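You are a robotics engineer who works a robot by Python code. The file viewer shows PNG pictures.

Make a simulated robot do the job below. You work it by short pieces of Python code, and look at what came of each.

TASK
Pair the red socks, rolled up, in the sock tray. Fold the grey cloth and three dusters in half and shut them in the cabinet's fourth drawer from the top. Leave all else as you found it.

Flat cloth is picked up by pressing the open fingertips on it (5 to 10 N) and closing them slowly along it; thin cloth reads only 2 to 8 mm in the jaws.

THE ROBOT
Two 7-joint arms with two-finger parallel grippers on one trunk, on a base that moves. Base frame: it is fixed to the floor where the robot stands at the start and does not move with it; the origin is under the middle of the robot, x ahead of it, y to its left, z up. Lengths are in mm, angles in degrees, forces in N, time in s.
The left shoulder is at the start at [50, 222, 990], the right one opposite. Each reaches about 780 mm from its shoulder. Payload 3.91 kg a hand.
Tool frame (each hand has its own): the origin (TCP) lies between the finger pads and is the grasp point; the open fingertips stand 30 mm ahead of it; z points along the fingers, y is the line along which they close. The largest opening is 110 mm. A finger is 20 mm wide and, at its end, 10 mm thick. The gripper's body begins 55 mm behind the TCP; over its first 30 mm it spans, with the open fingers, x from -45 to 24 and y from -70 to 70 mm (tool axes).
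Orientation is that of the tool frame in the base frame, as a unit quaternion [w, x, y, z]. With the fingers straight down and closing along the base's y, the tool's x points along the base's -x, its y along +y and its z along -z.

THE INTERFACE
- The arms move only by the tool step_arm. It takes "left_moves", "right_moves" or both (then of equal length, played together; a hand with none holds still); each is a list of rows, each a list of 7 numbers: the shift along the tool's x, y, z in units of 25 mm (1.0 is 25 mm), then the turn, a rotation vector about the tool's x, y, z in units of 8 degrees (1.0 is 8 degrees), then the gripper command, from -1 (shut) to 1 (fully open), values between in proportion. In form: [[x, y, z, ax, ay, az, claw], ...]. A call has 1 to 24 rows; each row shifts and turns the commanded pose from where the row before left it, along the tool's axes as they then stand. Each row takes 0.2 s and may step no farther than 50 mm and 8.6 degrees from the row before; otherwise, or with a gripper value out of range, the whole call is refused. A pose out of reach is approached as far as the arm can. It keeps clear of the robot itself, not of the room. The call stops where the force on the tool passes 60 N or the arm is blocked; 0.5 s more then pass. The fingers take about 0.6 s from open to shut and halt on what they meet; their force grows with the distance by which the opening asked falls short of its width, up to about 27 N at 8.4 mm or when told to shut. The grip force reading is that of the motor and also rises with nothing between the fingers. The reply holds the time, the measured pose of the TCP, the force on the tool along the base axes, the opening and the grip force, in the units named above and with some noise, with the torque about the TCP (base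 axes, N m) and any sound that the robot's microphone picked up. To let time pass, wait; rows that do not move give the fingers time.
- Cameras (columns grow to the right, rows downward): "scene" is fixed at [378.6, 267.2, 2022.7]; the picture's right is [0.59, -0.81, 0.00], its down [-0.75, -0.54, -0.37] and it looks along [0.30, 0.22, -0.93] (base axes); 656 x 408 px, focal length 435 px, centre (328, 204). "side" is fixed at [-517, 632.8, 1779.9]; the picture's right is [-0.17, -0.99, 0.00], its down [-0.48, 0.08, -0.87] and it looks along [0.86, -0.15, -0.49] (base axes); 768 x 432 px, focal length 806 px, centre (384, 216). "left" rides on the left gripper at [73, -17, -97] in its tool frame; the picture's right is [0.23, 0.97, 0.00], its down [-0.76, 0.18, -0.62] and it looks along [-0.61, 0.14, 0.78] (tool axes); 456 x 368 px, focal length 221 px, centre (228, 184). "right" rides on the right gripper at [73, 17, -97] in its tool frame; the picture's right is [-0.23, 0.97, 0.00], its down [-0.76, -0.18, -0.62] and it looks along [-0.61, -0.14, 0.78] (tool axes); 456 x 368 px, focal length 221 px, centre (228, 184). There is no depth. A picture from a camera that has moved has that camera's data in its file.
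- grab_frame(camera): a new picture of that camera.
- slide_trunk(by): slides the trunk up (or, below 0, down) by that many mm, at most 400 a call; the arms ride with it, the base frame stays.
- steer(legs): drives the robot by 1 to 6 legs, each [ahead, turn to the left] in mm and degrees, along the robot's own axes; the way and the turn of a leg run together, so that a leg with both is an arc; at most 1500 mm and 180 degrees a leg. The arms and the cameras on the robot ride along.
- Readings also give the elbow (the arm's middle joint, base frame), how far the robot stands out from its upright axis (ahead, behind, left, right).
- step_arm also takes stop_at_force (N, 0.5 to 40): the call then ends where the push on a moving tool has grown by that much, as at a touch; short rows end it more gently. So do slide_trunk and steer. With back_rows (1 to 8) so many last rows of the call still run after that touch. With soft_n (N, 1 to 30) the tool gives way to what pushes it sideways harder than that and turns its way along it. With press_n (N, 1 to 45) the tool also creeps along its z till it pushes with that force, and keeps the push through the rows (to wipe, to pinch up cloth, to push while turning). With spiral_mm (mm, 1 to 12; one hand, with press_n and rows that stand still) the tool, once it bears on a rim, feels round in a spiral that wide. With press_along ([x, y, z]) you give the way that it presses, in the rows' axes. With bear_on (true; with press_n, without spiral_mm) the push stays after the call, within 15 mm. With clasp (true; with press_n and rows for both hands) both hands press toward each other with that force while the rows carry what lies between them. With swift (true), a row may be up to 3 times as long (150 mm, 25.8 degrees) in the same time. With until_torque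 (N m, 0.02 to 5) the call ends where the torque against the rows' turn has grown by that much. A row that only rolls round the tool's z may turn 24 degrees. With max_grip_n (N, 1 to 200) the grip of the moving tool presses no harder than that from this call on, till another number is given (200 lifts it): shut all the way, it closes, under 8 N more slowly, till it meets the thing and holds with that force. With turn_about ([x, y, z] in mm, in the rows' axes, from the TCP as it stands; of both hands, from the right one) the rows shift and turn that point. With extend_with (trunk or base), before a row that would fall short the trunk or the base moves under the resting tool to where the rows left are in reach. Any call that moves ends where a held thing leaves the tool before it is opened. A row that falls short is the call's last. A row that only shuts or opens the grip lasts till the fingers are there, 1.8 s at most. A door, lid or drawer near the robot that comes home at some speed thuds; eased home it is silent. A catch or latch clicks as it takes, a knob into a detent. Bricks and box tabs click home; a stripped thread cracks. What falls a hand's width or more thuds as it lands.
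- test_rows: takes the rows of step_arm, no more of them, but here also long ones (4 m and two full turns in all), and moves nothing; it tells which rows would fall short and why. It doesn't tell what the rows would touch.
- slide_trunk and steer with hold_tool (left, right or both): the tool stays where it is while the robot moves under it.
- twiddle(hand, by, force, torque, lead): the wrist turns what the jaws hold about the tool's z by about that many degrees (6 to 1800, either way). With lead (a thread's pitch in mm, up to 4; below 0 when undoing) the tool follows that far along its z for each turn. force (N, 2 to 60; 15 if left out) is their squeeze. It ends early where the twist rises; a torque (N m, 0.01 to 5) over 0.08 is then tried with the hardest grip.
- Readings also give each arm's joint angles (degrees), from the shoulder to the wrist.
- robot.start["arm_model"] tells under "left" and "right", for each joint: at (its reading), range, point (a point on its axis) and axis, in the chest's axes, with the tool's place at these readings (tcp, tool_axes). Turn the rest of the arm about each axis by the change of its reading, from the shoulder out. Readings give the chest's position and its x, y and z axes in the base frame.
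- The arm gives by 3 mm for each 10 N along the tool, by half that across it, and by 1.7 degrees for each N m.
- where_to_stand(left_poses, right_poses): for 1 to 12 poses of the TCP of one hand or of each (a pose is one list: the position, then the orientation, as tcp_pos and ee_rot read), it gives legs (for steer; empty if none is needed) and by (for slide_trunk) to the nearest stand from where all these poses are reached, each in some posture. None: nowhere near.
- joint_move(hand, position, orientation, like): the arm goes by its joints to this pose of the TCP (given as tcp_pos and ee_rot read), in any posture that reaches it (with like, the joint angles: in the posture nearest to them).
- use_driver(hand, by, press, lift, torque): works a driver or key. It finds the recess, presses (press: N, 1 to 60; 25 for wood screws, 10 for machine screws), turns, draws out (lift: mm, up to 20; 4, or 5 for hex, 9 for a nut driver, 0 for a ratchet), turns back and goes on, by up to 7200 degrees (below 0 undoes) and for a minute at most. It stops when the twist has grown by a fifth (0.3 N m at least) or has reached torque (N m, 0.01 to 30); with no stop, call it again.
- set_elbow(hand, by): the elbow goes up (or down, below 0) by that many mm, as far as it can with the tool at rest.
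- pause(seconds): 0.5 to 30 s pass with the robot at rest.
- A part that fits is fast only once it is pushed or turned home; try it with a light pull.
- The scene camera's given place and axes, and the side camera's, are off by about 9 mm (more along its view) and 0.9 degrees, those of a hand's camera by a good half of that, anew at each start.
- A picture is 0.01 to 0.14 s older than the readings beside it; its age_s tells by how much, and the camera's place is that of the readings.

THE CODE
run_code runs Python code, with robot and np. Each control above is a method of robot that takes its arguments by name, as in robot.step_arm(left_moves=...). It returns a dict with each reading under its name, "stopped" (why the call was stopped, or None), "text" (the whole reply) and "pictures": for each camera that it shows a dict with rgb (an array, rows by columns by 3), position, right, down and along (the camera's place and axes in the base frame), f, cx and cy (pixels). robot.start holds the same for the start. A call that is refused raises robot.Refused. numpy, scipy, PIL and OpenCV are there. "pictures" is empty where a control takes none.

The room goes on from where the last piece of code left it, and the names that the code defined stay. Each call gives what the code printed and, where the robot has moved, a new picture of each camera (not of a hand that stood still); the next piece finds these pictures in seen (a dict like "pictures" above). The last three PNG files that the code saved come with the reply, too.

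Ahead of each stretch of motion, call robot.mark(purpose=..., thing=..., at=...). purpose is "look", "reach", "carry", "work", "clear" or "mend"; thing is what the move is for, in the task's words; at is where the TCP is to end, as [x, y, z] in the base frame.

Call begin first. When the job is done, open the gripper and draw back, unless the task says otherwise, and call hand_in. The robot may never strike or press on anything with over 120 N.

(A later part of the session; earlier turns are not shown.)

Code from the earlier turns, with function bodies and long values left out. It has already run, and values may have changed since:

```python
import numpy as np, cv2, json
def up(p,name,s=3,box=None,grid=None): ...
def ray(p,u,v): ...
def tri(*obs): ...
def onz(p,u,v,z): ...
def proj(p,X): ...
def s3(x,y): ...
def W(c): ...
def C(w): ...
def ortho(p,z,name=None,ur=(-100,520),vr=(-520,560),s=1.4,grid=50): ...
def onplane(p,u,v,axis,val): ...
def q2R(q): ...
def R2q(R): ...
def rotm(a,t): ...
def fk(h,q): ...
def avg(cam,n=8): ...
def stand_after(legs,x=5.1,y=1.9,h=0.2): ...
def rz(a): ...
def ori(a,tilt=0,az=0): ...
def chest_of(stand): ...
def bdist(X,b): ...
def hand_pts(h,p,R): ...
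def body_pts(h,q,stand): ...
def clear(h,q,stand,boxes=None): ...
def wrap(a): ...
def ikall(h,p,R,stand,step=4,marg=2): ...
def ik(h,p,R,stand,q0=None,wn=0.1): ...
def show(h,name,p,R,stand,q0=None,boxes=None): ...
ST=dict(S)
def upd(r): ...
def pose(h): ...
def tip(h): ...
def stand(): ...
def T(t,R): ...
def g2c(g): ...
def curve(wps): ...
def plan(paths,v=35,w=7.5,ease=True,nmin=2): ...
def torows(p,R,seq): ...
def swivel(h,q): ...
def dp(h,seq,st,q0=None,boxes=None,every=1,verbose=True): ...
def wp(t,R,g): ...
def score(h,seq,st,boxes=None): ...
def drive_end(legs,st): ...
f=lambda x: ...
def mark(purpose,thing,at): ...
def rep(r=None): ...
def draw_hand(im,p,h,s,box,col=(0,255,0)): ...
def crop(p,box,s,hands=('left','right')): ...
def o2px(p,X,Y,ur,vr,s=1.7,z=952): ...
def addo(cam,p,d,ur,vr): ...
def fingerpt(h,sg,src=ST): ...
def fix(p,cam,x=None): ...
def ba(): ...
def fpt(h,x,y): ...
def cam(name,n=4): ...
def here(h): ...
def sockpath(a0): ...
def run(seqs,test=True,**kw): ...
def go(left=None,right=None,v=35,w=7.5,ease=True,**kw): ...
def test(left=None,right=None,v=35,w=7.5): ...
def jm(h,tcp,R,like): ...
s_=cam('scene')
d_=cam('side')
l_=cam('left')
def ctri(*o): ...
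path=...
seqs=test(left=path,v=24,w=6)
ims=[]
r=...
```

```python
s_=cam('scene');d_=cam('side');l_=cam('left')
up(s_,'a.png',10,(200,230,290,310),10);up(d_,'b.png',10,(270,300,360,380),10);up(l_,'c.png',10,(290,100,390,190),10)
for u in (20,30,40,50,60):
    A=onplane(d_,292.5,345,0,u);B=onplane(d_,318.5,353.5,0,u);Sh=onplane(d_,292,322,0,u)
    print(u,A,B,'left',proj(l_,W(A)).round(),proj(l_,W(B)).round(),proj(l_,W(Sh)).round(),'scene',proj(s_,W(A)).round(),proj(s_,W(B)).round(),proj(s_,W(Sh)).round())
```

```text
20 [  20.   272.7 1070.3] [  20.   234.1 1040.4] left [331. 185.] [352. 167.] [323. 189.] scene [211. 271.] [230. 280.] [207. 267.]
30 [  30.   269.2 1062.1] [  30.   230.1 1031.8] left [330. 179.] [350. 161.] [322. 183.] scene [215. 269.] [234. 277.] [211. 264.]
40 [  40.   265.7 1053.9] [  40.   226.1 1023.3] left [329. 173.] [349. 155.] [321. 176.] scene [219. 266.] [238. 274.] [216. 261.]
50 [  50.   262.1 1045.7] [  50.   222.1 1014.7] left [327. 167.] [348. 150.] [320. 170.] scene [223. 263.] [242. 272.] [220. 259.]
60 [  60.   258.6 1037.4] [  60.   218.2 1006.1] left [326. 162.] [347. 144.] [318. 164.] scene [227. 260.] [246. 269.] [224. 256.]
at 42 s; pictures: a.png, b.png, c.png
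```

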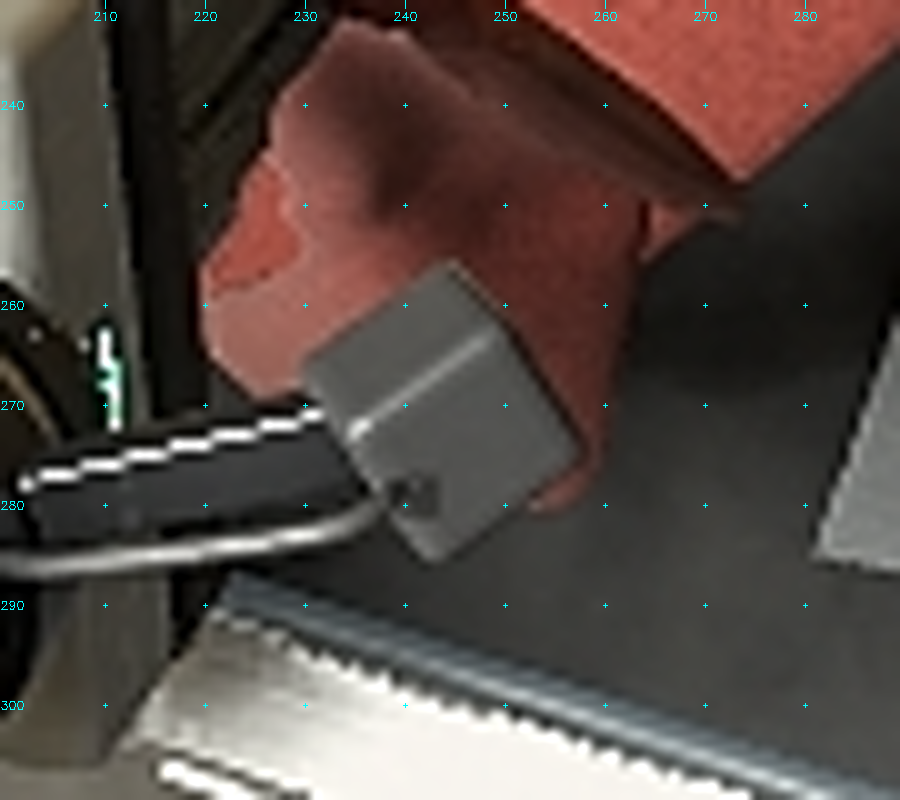

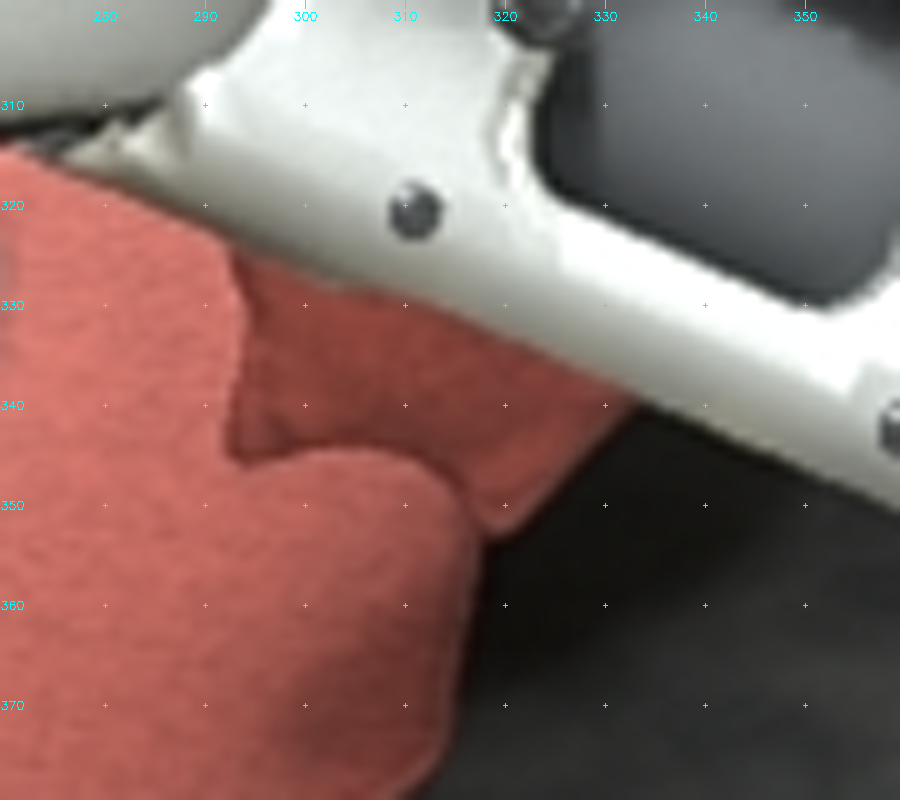

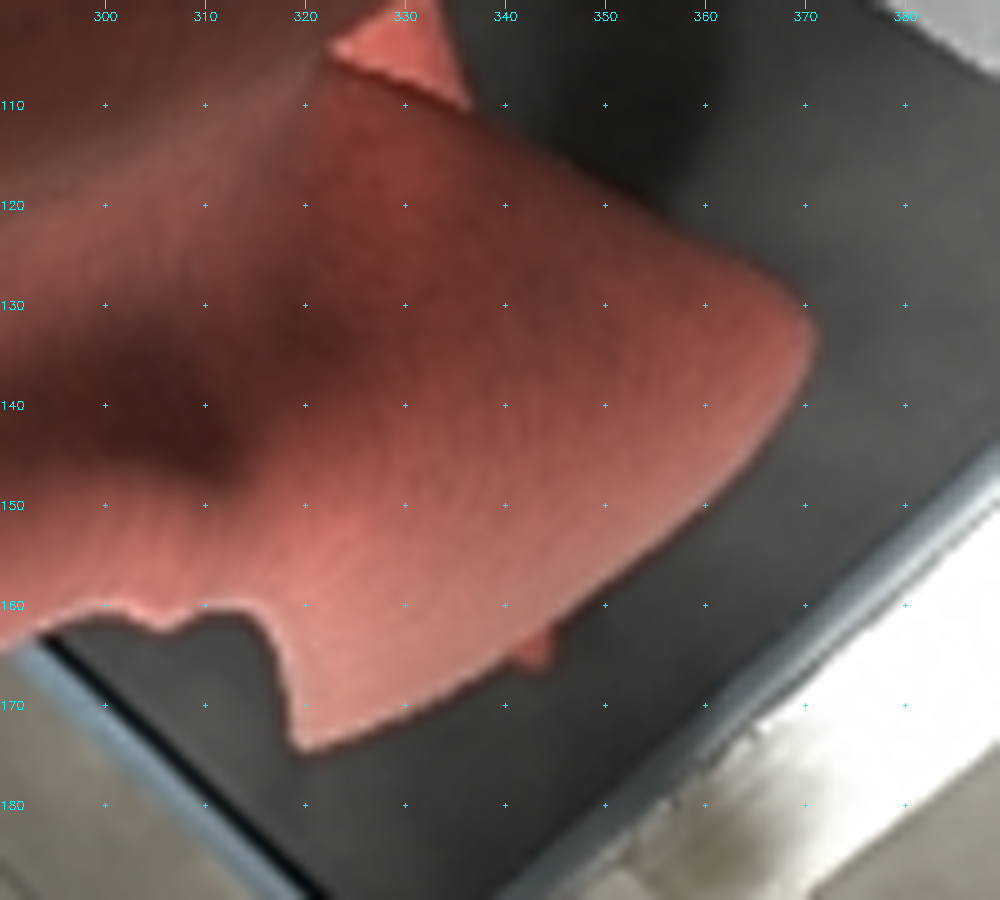

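```python
path=[wp([41,213,1338],ori(191,52,5),0),wp([58,218,1303],ori(190,56,5),0),wp([141,225,1222],ori(188,70,7),0),wp([233,232,1131],ori(188,79,8),0),wp([312,239,1054],ori(190,66,10),0),wp([370,246,998],ori(195,46,15),0)]
mark('carry','right red sock onto the left one',path[-1][0])
r=go(left=path,v=23,w=6)
```

```text
stopped: None | t 48.4 | sound None
["left joints allow a turn about the tool's z of: [330.0, -120.0]"]
l tip [370.3, 244.9, 998.8] z [0.7, 0.19, -0.69] y [-0.67, -0.18, -0.72] F [-1.3, -0.0, 2.5] gap 3.4 17.0 q [74, 48, -69, 70, 43, -61, 140] el [-48, 317, 1136]
r tip [-79.9, -479.8, 1120.1] z [0.0, -0.0, -1.0] y [-0.94, 0.34, -0.0] F [-0.5, -0.2, 1.7] gap 110.2 0.0 q [144, 79, -119, 115, 109, -108, -41] el [-326, -596, 1244]
stand [-359.0, -76.0, -7.5, 1189.8]
at 49 s; pictures: scene, left, side
```

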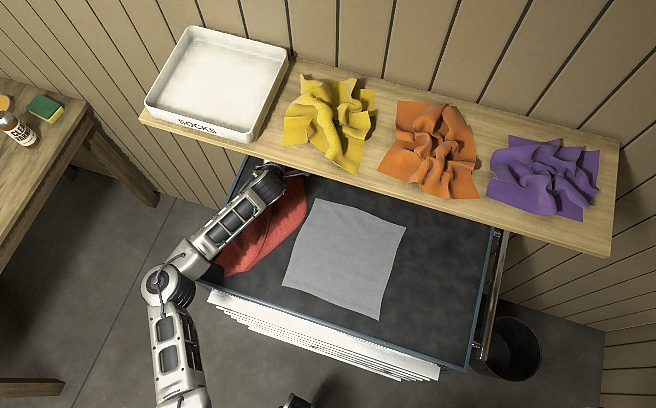

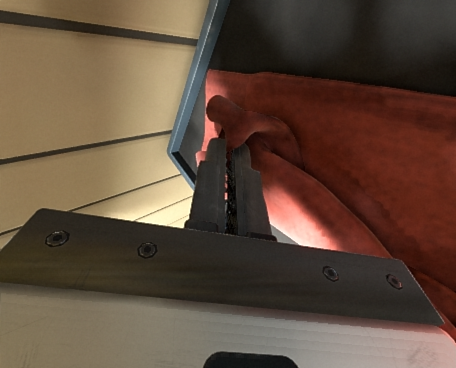

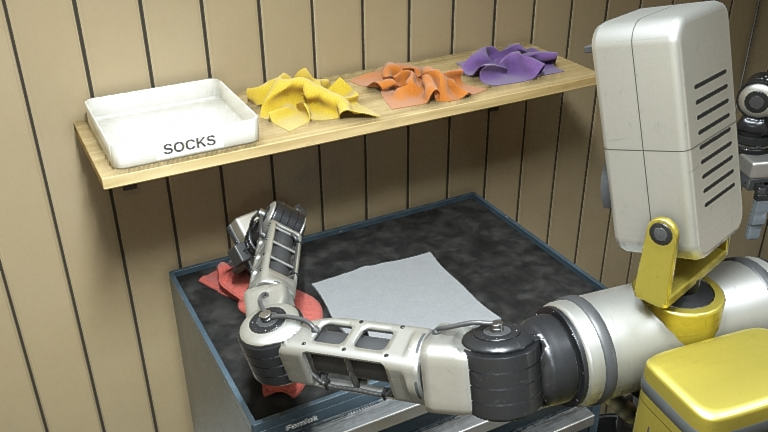

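```python
s_=cam('scene');d_=cam('side');l_=cam('left')
def bright(p,g=0.7): return (255*(p['rgb']/255.)**g).astype('u1')
up(s_,'a.png',8,(190,150,320,290),10);up(d_,'b.png',6,(180,220,340,410),10);up(bright(l_),'c.png',4,(150,40,456,340),20)
```

```text
at 49 s; pictures: a.png, b.png, c.png
```

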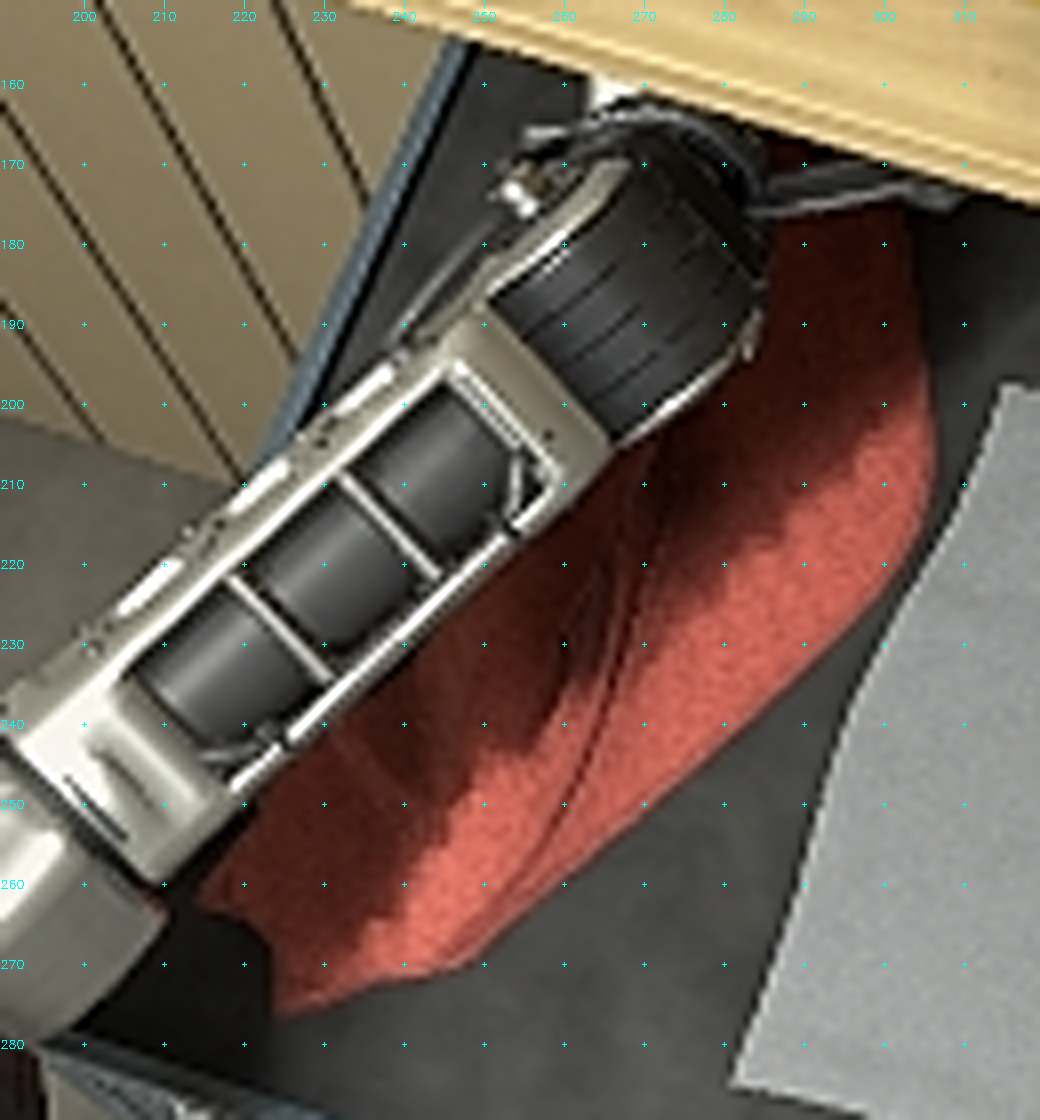

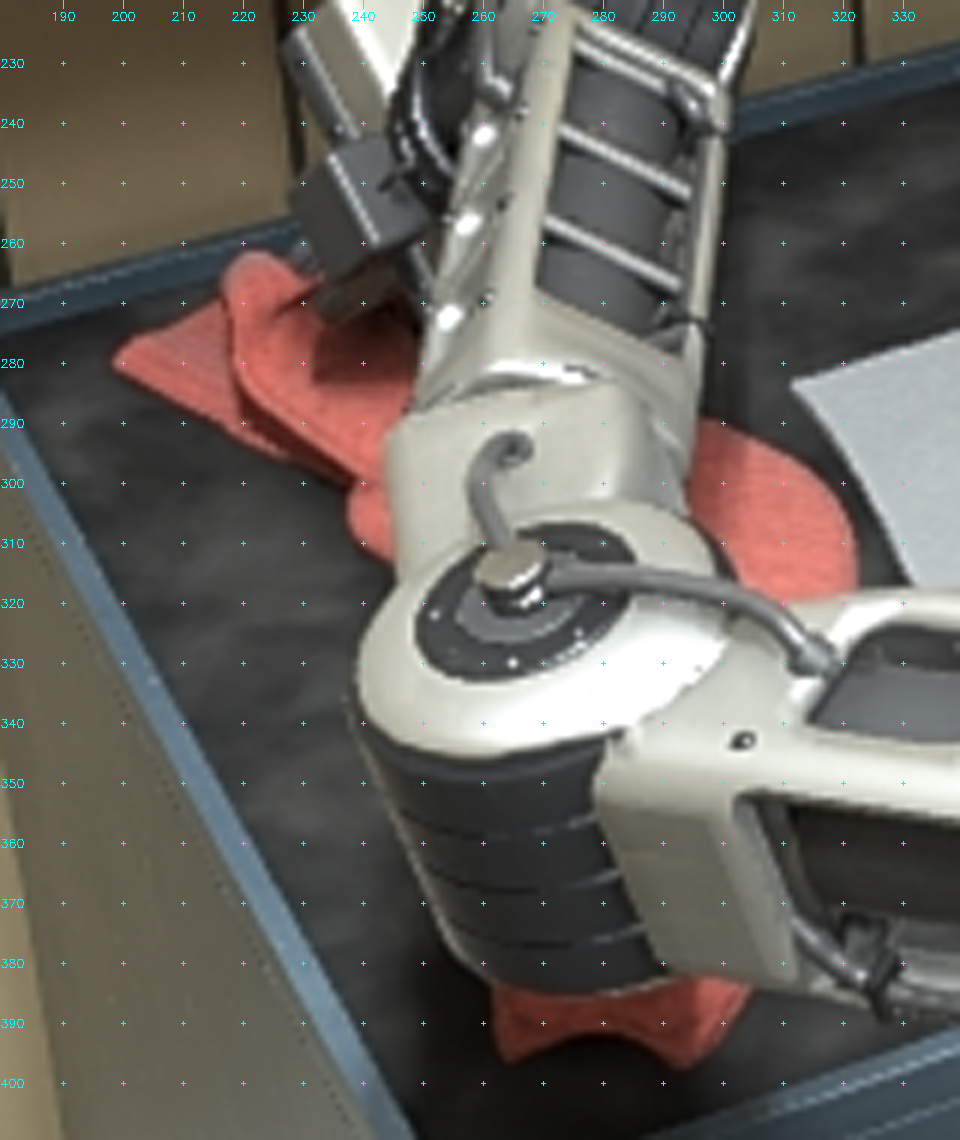

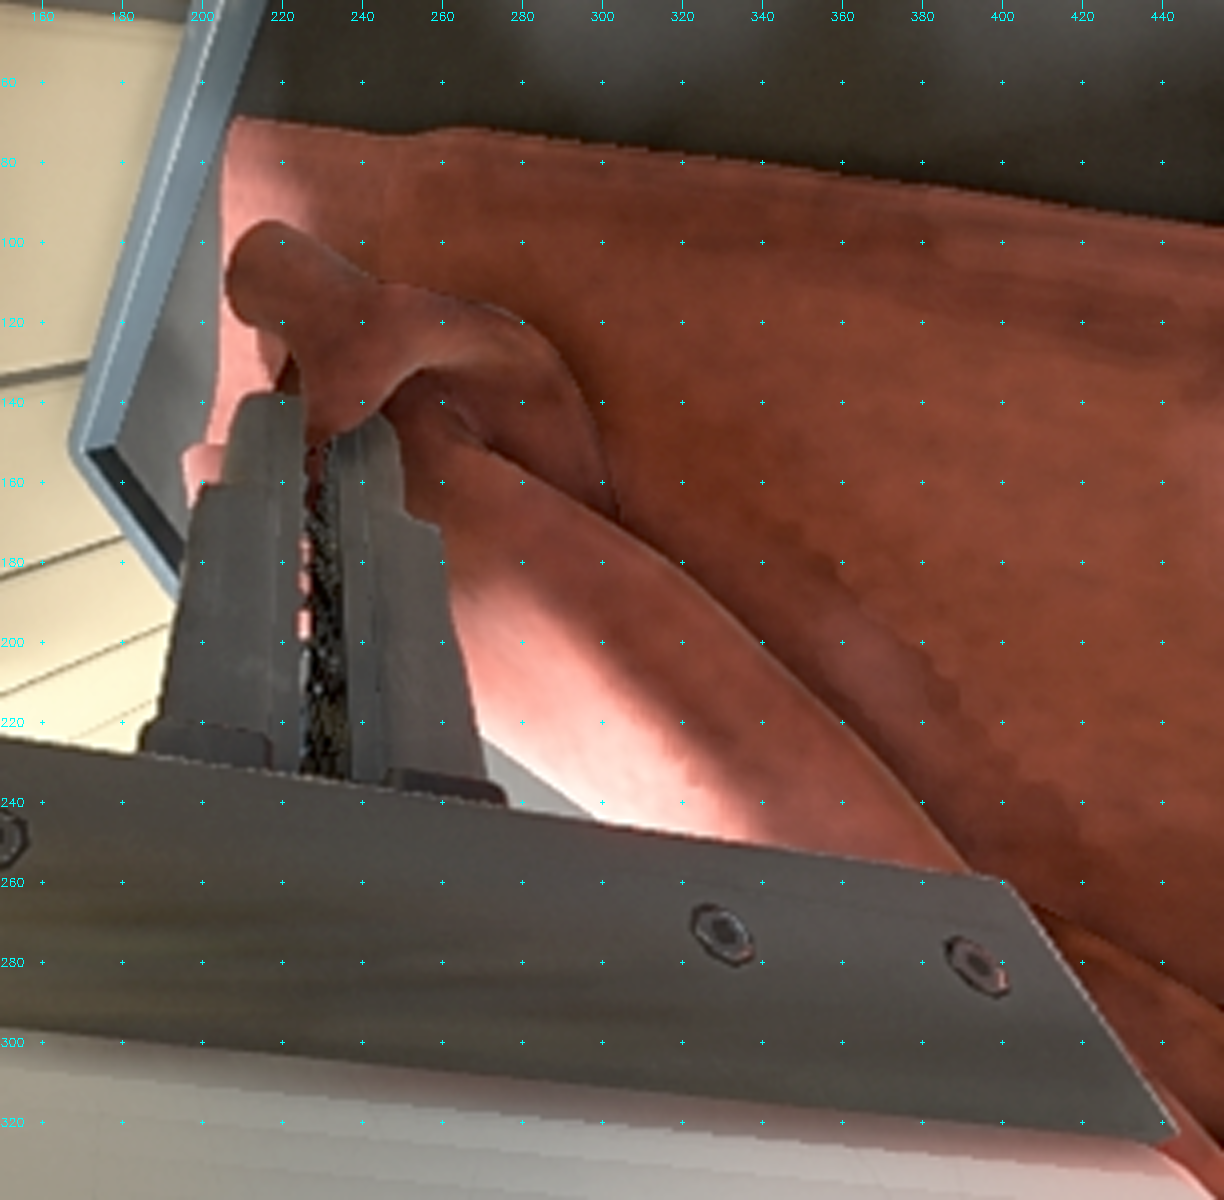

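```python
path=[wp([295,235,1068],ori(188,66,8),0),wp([205,205,1160],ori(180,72,2),0),wp([168,150,1195],ori(168,68,-8),0)]
seqs=test(left=path,v=26,w=6)
qs=dp('left',seqs['left'],stand(),np.array(ST['left_joint angles']),every=3)
mark('mend','upper red sock: unfold its heel',path[-1][0])
r=run(seqs)
s_=cam('scene');d_=cam('side');l_=cam('left')
up(s_,'a.png',7,(190,150,340,300),10);up(d_,'b.png',4,(180,170,420,410),20);up(bright(l_),'c.png',4,(150,0,456,300),20)
```

```text
13 rows: every row is in reach
0 [338, 239, 1027] [69, 51, -63, 77, 38, -61, 141] sw 74 {'top': 48}
3 [278, 233, 1072] [52, 63, -49, 103, 23, -60, 150] sw 73 {}
6 [222, 222, 1123] [41, 69, -33, 119, 24, -63, 149] sw 72 {}
9 [170, 199, 1175] [36, 72, -20, 131, 31, -70, 144] sw 69 {}
12 [140, 154, 1206] [52, 71, -25, 134, 47, -75, 137] sw 67 {}
max joint step 10.0 min clear {'shelf': (59, 7), 'tray': (90, 7), 'top': (48, 0), 'handles': (128, 2), 'wall': (122, 0)}
stopped: None | t 51.7 | sound None
["left joints allow a turn about the tool's z of: [320.0, -30.0]"]
l tip [167.5, 150.8, 1195.4] z [0.92, -0.13, -0.38] y [-0.36, 0.12, -0.92] F [0.8, 0.3, 3.4] gap 3.4 17.2 q [79, 80, -57, 134, 49, -67, 145] el [-173, 416, 1188]
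r tip [-80.1, -479.6, 1120.2] z [0.0, -0.0, -1.0] y [-0.94, 0.34, -0.0] F [-0.8, 0.2, 1.0] gap 110.2 0.1 q [141, 80, -115, 116, 109, -109, -40] el [-325, -596, 1241]
stand [-359.2, -75.9, -7.5, 1190.4]
at 52 s; pictures: scene, left, side, a.png, b.png, c.png
```

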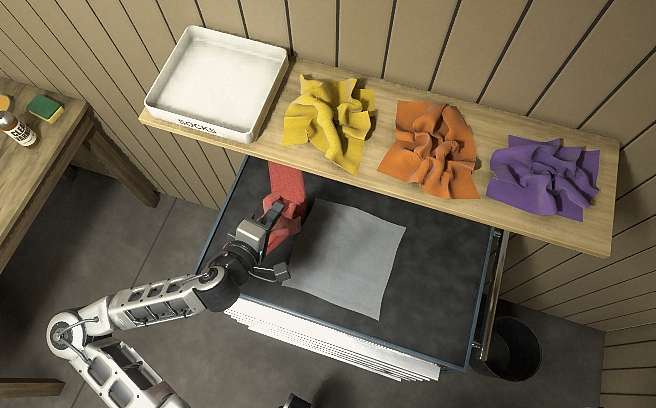

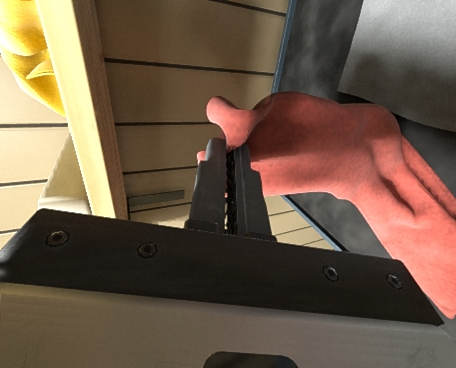

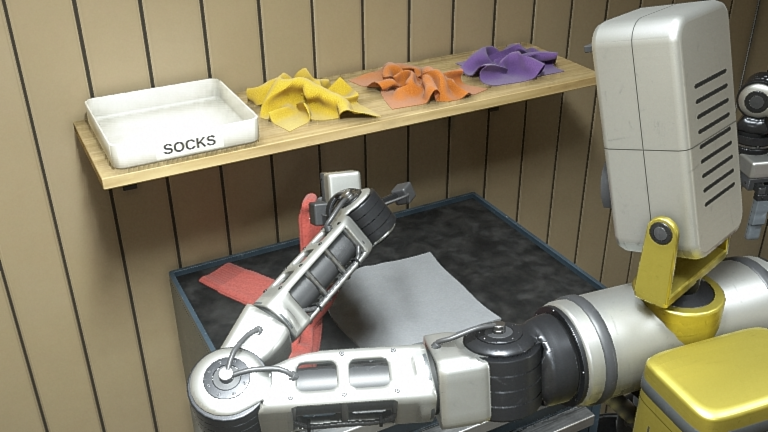

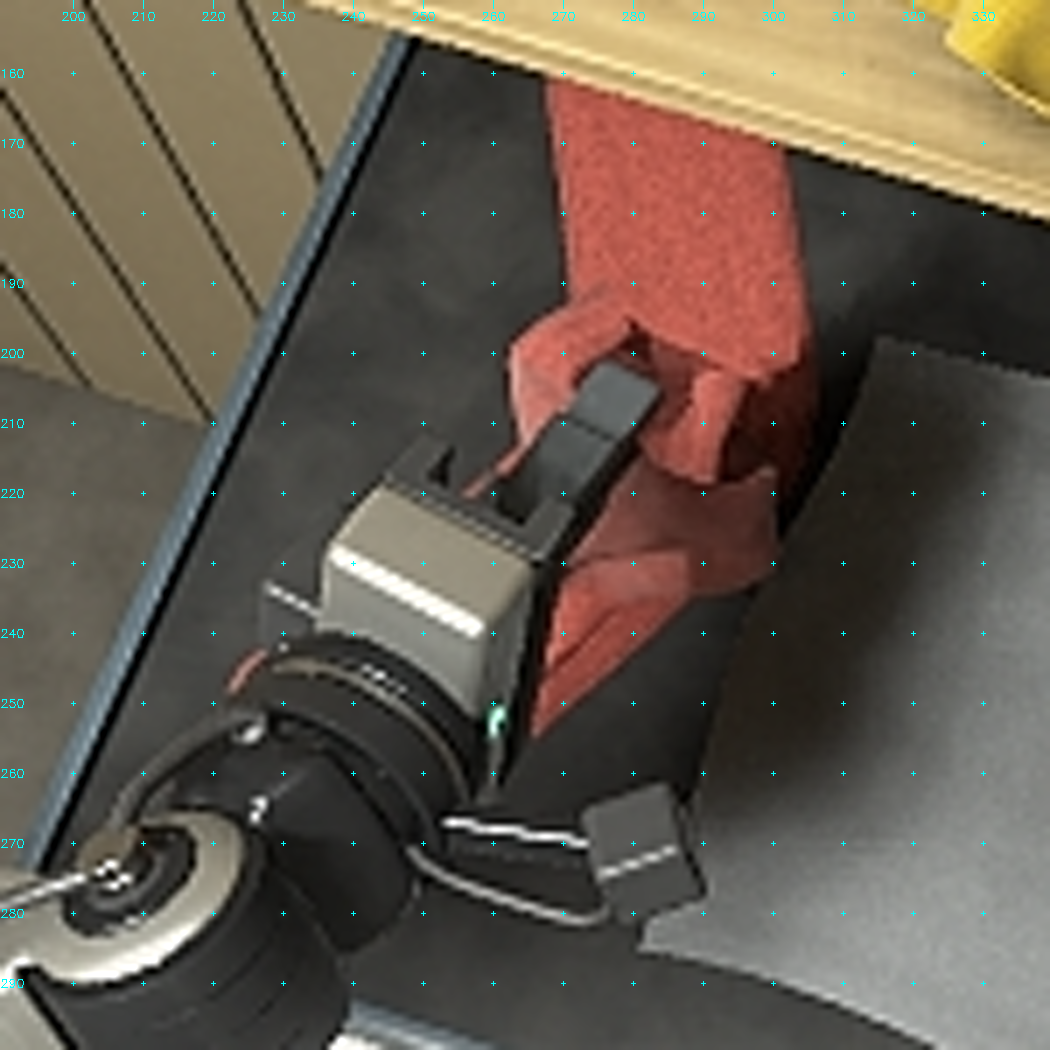

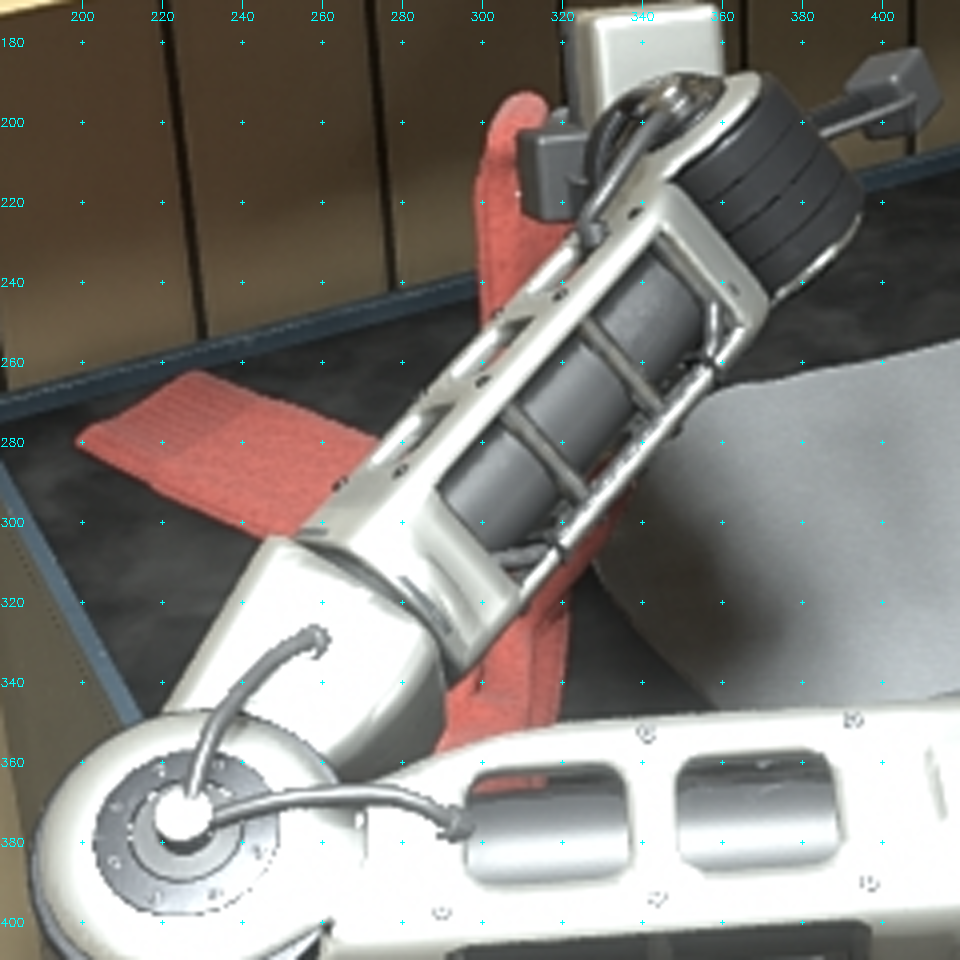

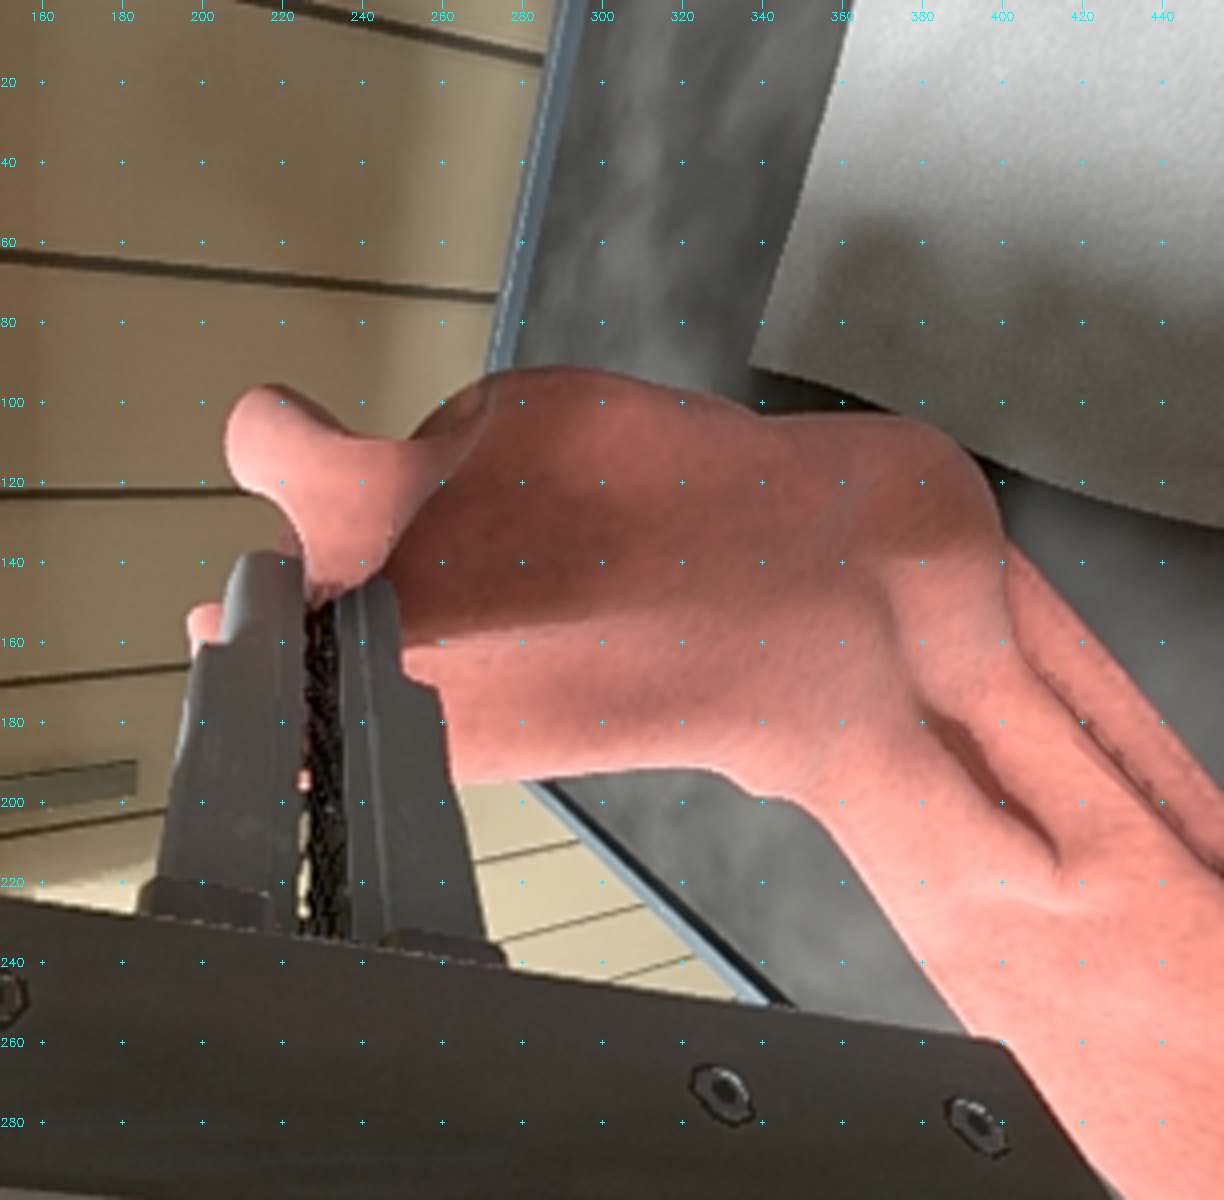

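```python
print(ctri((s_,300,222),(l_,385,107)))
path=[wp([212,152,1150],ori(180,76,5),0),wp([262,180,1105],ori(195,76,15),0),wp([325,217,1045],ori(203,62,22),0),wp([372,243,996],ori(205,45,25),0)]
seqs=test(left=path,v=21,w=5)
qs=dp('left',seqs['left'],stand(),np.array(ST['left_joint angles']),every=3)
mark('mend','upper red sock: lay it flat',path[-1][0])
r=run(seqs)
s_=cam('scene');d_=cam('side');l_=cam('left')
up(s_,'a.png',7,(190,150,340,300),10);up(d_,'b.png',4,(180,170,420,410),20);up(bright(l_),'c.png',4,(150,0,456,300),20)
```

```text
(array([219., 136., 975.]), [5.6, 5.6])
16 rows: every row is in reach
0 [147, 153, 1198] [77, 78, -58, 135, 42, -69, 149] sw 79 {}
3 [186, 150, 1154] [67, 67, -62, 130, 14, -77, 161] sw 79 {}
6 [230, 170, 1116] [43, 52, -39, 119, 0, -79, 154] sw 62 {}
9 [274, 193, 1080] [50, 49, -44, 105, 6, -78, 156] sw 63 {}
12 [319, 217, 1044] [59, 46, -51, 86, 18, -75, 153] sw 65 {}
15 [353, 234, 1017] [69, 41, -58, 66, 32, -71, 145] sw 67 {'top': 45}
max joint step 11.0 min clear {'shelf': (62, 14), 'tray': (98, 15), 'top': (45, 15), 'handles': (82, 8), 'wall': (97, 15)}
stopped: None | t 56.0 | sound None
["left joints allow a turn about the tool's z of: [330.0, -90.0]"]
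l tip [373.6, 243.6, 996.4] z [0.64, 0.3, -0.71] y [-0.64, -0.3, -0.71] F [-0.8, -0.7, 3.0] gap 3.4 16.7 q [64, 37, -46, 65, 26, -73, 139] el [-33, 274, 1093]
r tip [-79.9, -479.8, 1120.1] z [0.0, -0.0, -1.0] y [-0.94, 0.34, -0.0] F [-0.7, 0.4, 1.4] gap 110.2 0.2 q [141, 79, -115, 115, 109, -109, -40] el [-325, -596, 1240]
stand [-359.0, -76.0, -7.5, 1189.3]
at 56 s; pictures: scene, left, side, a.png, b.png, c.png
```

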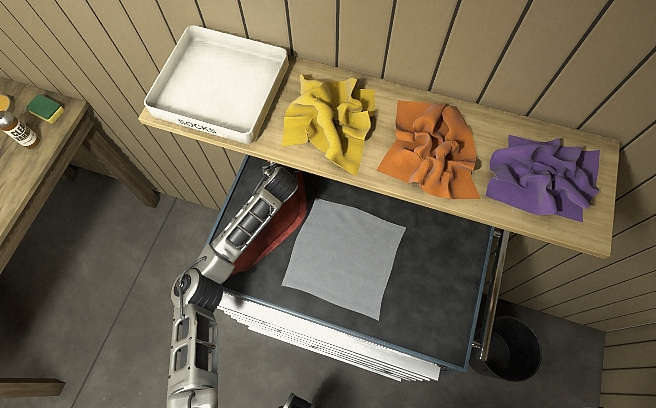

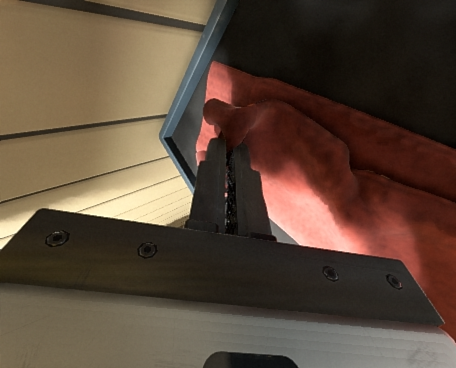

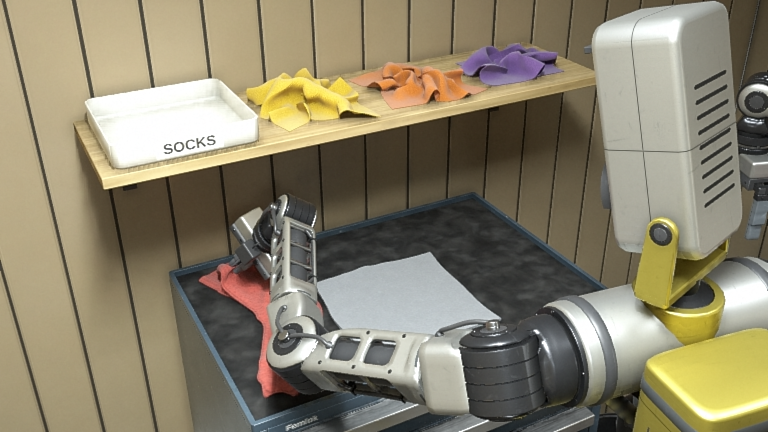

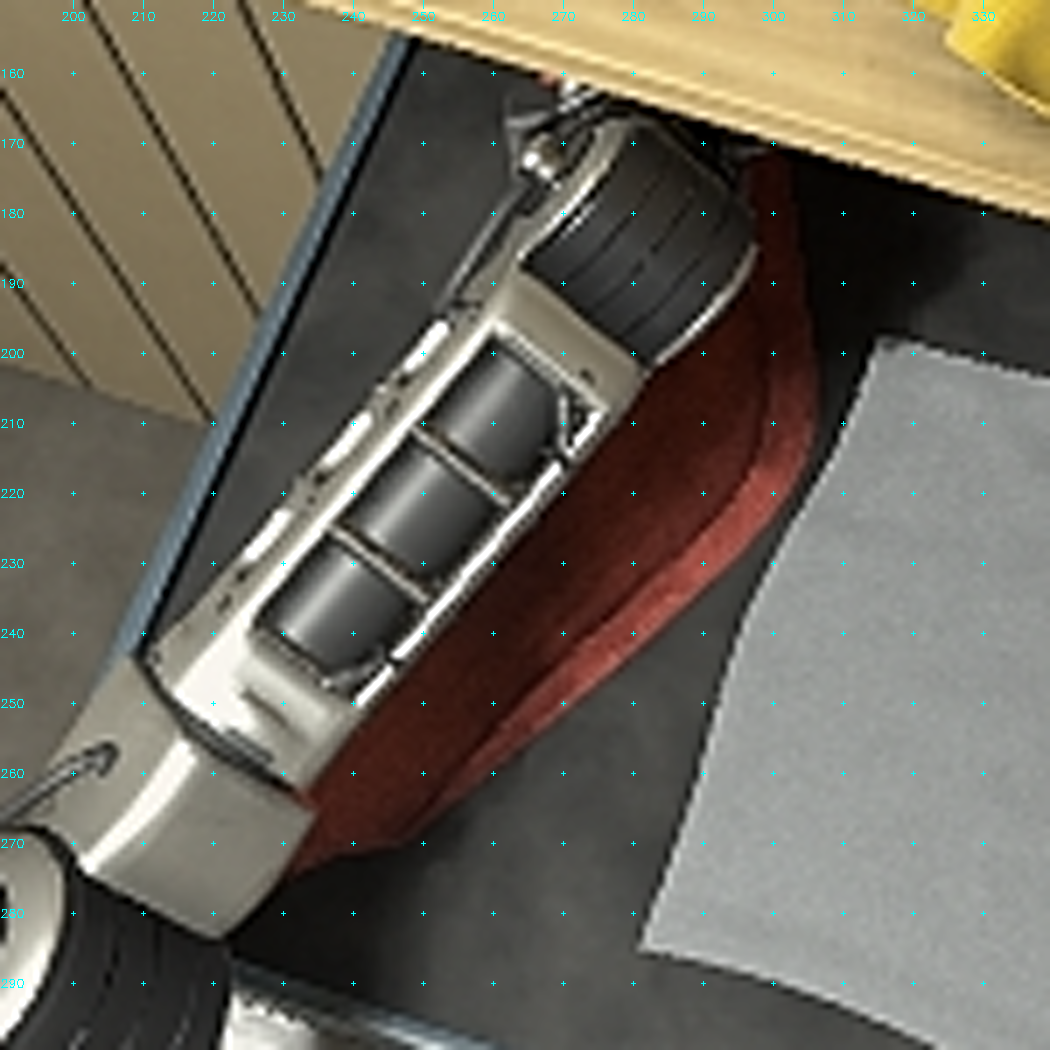

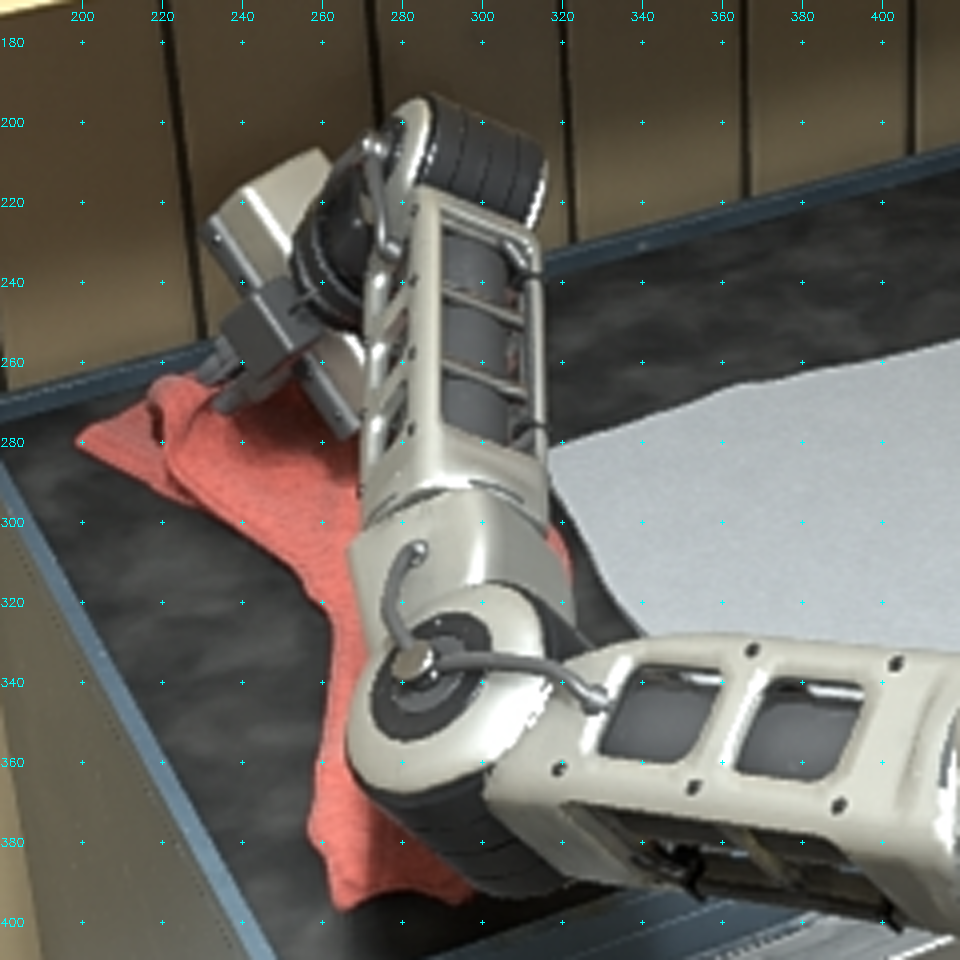

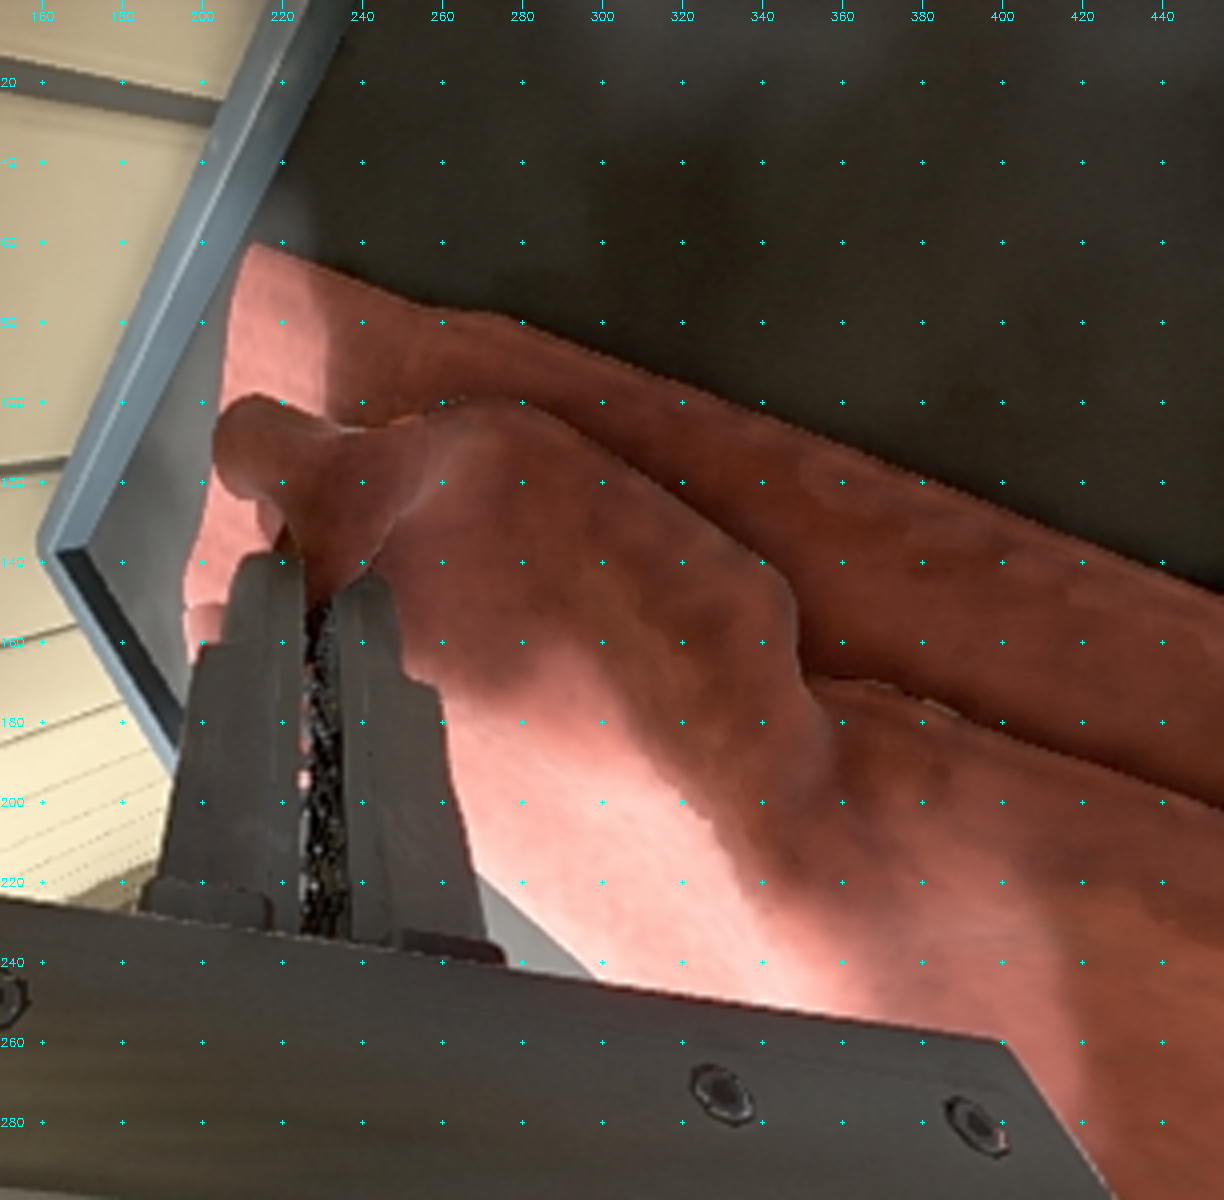

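```python
def dirv(az): return np.array([np.cos(np.radians(az)),np.sin(np.radians(az)),0])
p1=[wp([386,250,992],ori(205,44,25),0),wp([398,256,993],ori(205,44,25),24),wp([424,268,1008],ori(205,46,25),30),wp([405,260,1040],ori(203,54,22),36),wp([280,240,1062],ori(190,48,10),42),wp([140,250,1045],ori(165,24,-15),42),wp([66,274,1005],ori(151,6,-29),42)]
seqs=plan({'left':[here('left')]+p1[:3]},v=11,ease=False)
s2=plan({'left':[p1[2]]+p1[3:]},v=32)
seqs['left']+=s2['left'];print(len(seqs['left']))
qs=dp('left',seqs['left'],stand(),np.array(ST['left_joint angles']),every=2)
print(robot.test_rows(left_moves=torows(*pose('left'),seqs['left'][:24]))['text'])
```

```text
21
0 [363, 239, 1014] [65, 36, -46, 60, 26, -72, 137] sw 56 {'top': 43}
2 [381, 248, 1015] [69, 33, -49, 51, 28, -67, 135] sw 57 {'top': 44}
4 [397, 256, 1023] [73, 31, -52, 43, 30, -63, 132] sw 58 {}
6 [397, 255, 1042] [71, 34, -50, 50, 26, -63, 135] sw 57 {'shelf': 49}
8 [348, 244, 1070] [65, 45, -48, 76, 26, -70, 140] sw 61 {'shelf': 34}
10 [289, 237, 1080] [57, 52, -40, 93, 34, -77, 136] sw 60 {'shelf': 49}
12 [230, 237, 1082] [47, 60, -29, 105, 45, -82, 129] sw 61 {}
14 [178, 244, 1078] [41, 65, -20, 110, 61, -87, 118] sw 61 {}
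16 [133, 252, 1073] [35, 69, -12, 111, 73, -95, 108] sw 62 {}
18 [89, 264, 1056] [30, 75, -12, 112, 82, -99, 100] sw 68 {}
20 [63, 276, 1035] [29, 80, -16, 112, 86, -100, 94] sw 75 {}
max joint step 15.0 min clear {'shelf': (34, 8), 'tray': (69, 8), 'top': (43, 0), 'handles': (98, 0), 'wall': (47, 5)}
every row is in reach
at 56 s; pictures: scene, side
```

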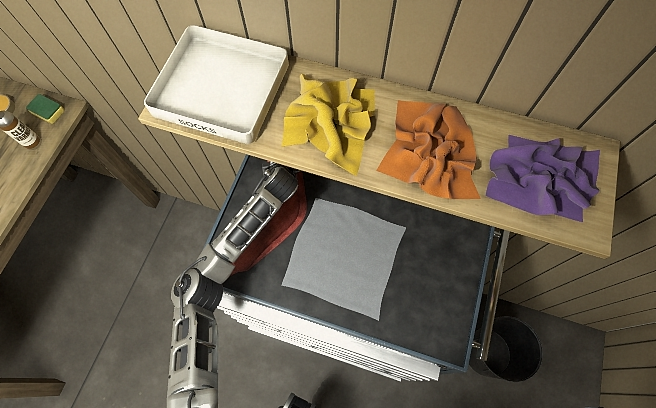

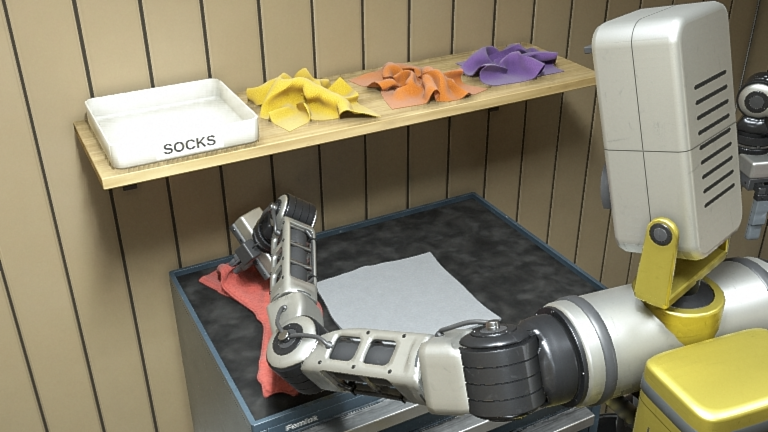

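```python
def still(w,g,n=1): return [(w[0],w[1],g)]*n
mark('clear','upper red sock',p1[3][0])
a=plan({'left':[here('left'),p1[0]]},v=12,ease=False,nmin=1)['left']
b=plan({'left':[(p1[0][0],p1[0][1],26),wp([424,268,1006],ori(205,46,25),26),wp([410,262,1036],ori(203,54,22),30)]},v=13)['left']
r=run({'left':a+still(p1[0],26)+b})
l_=cam('left');up(bright(l_),'c.png',4,(150,0,456,300),20)
```

```text
stopped: None | t 58.9 | sound None
["left joints allow a turn about the tool's z of: [340.0, -90.0]"]
l tip [409.0, 261.6, 1036.1] z [0.75, 0.31, -0.58] y [-0.54, -0.23, -0.81] F [-1.4, -0.1, 1.6] gap 29.2 0.1 q [68, 37, -48, 60, 22, -63, 138] el [-27, 273, 1107]
r tip [-80.0, -479.7, 1120.2] z [0.0, -0.0, -1.0] y [-0.94, 0.34, -0.0] F [-0.4, -0.1, 1.7] gap 110.2 0.0 q [141, 79, -115, 115, 109, -109, -40] el [-325, -596, 1240]
stand [-359.1, -75.9, -7.5, 1189.1]
at 59 s; pictures: scene, left, side, c.png
```

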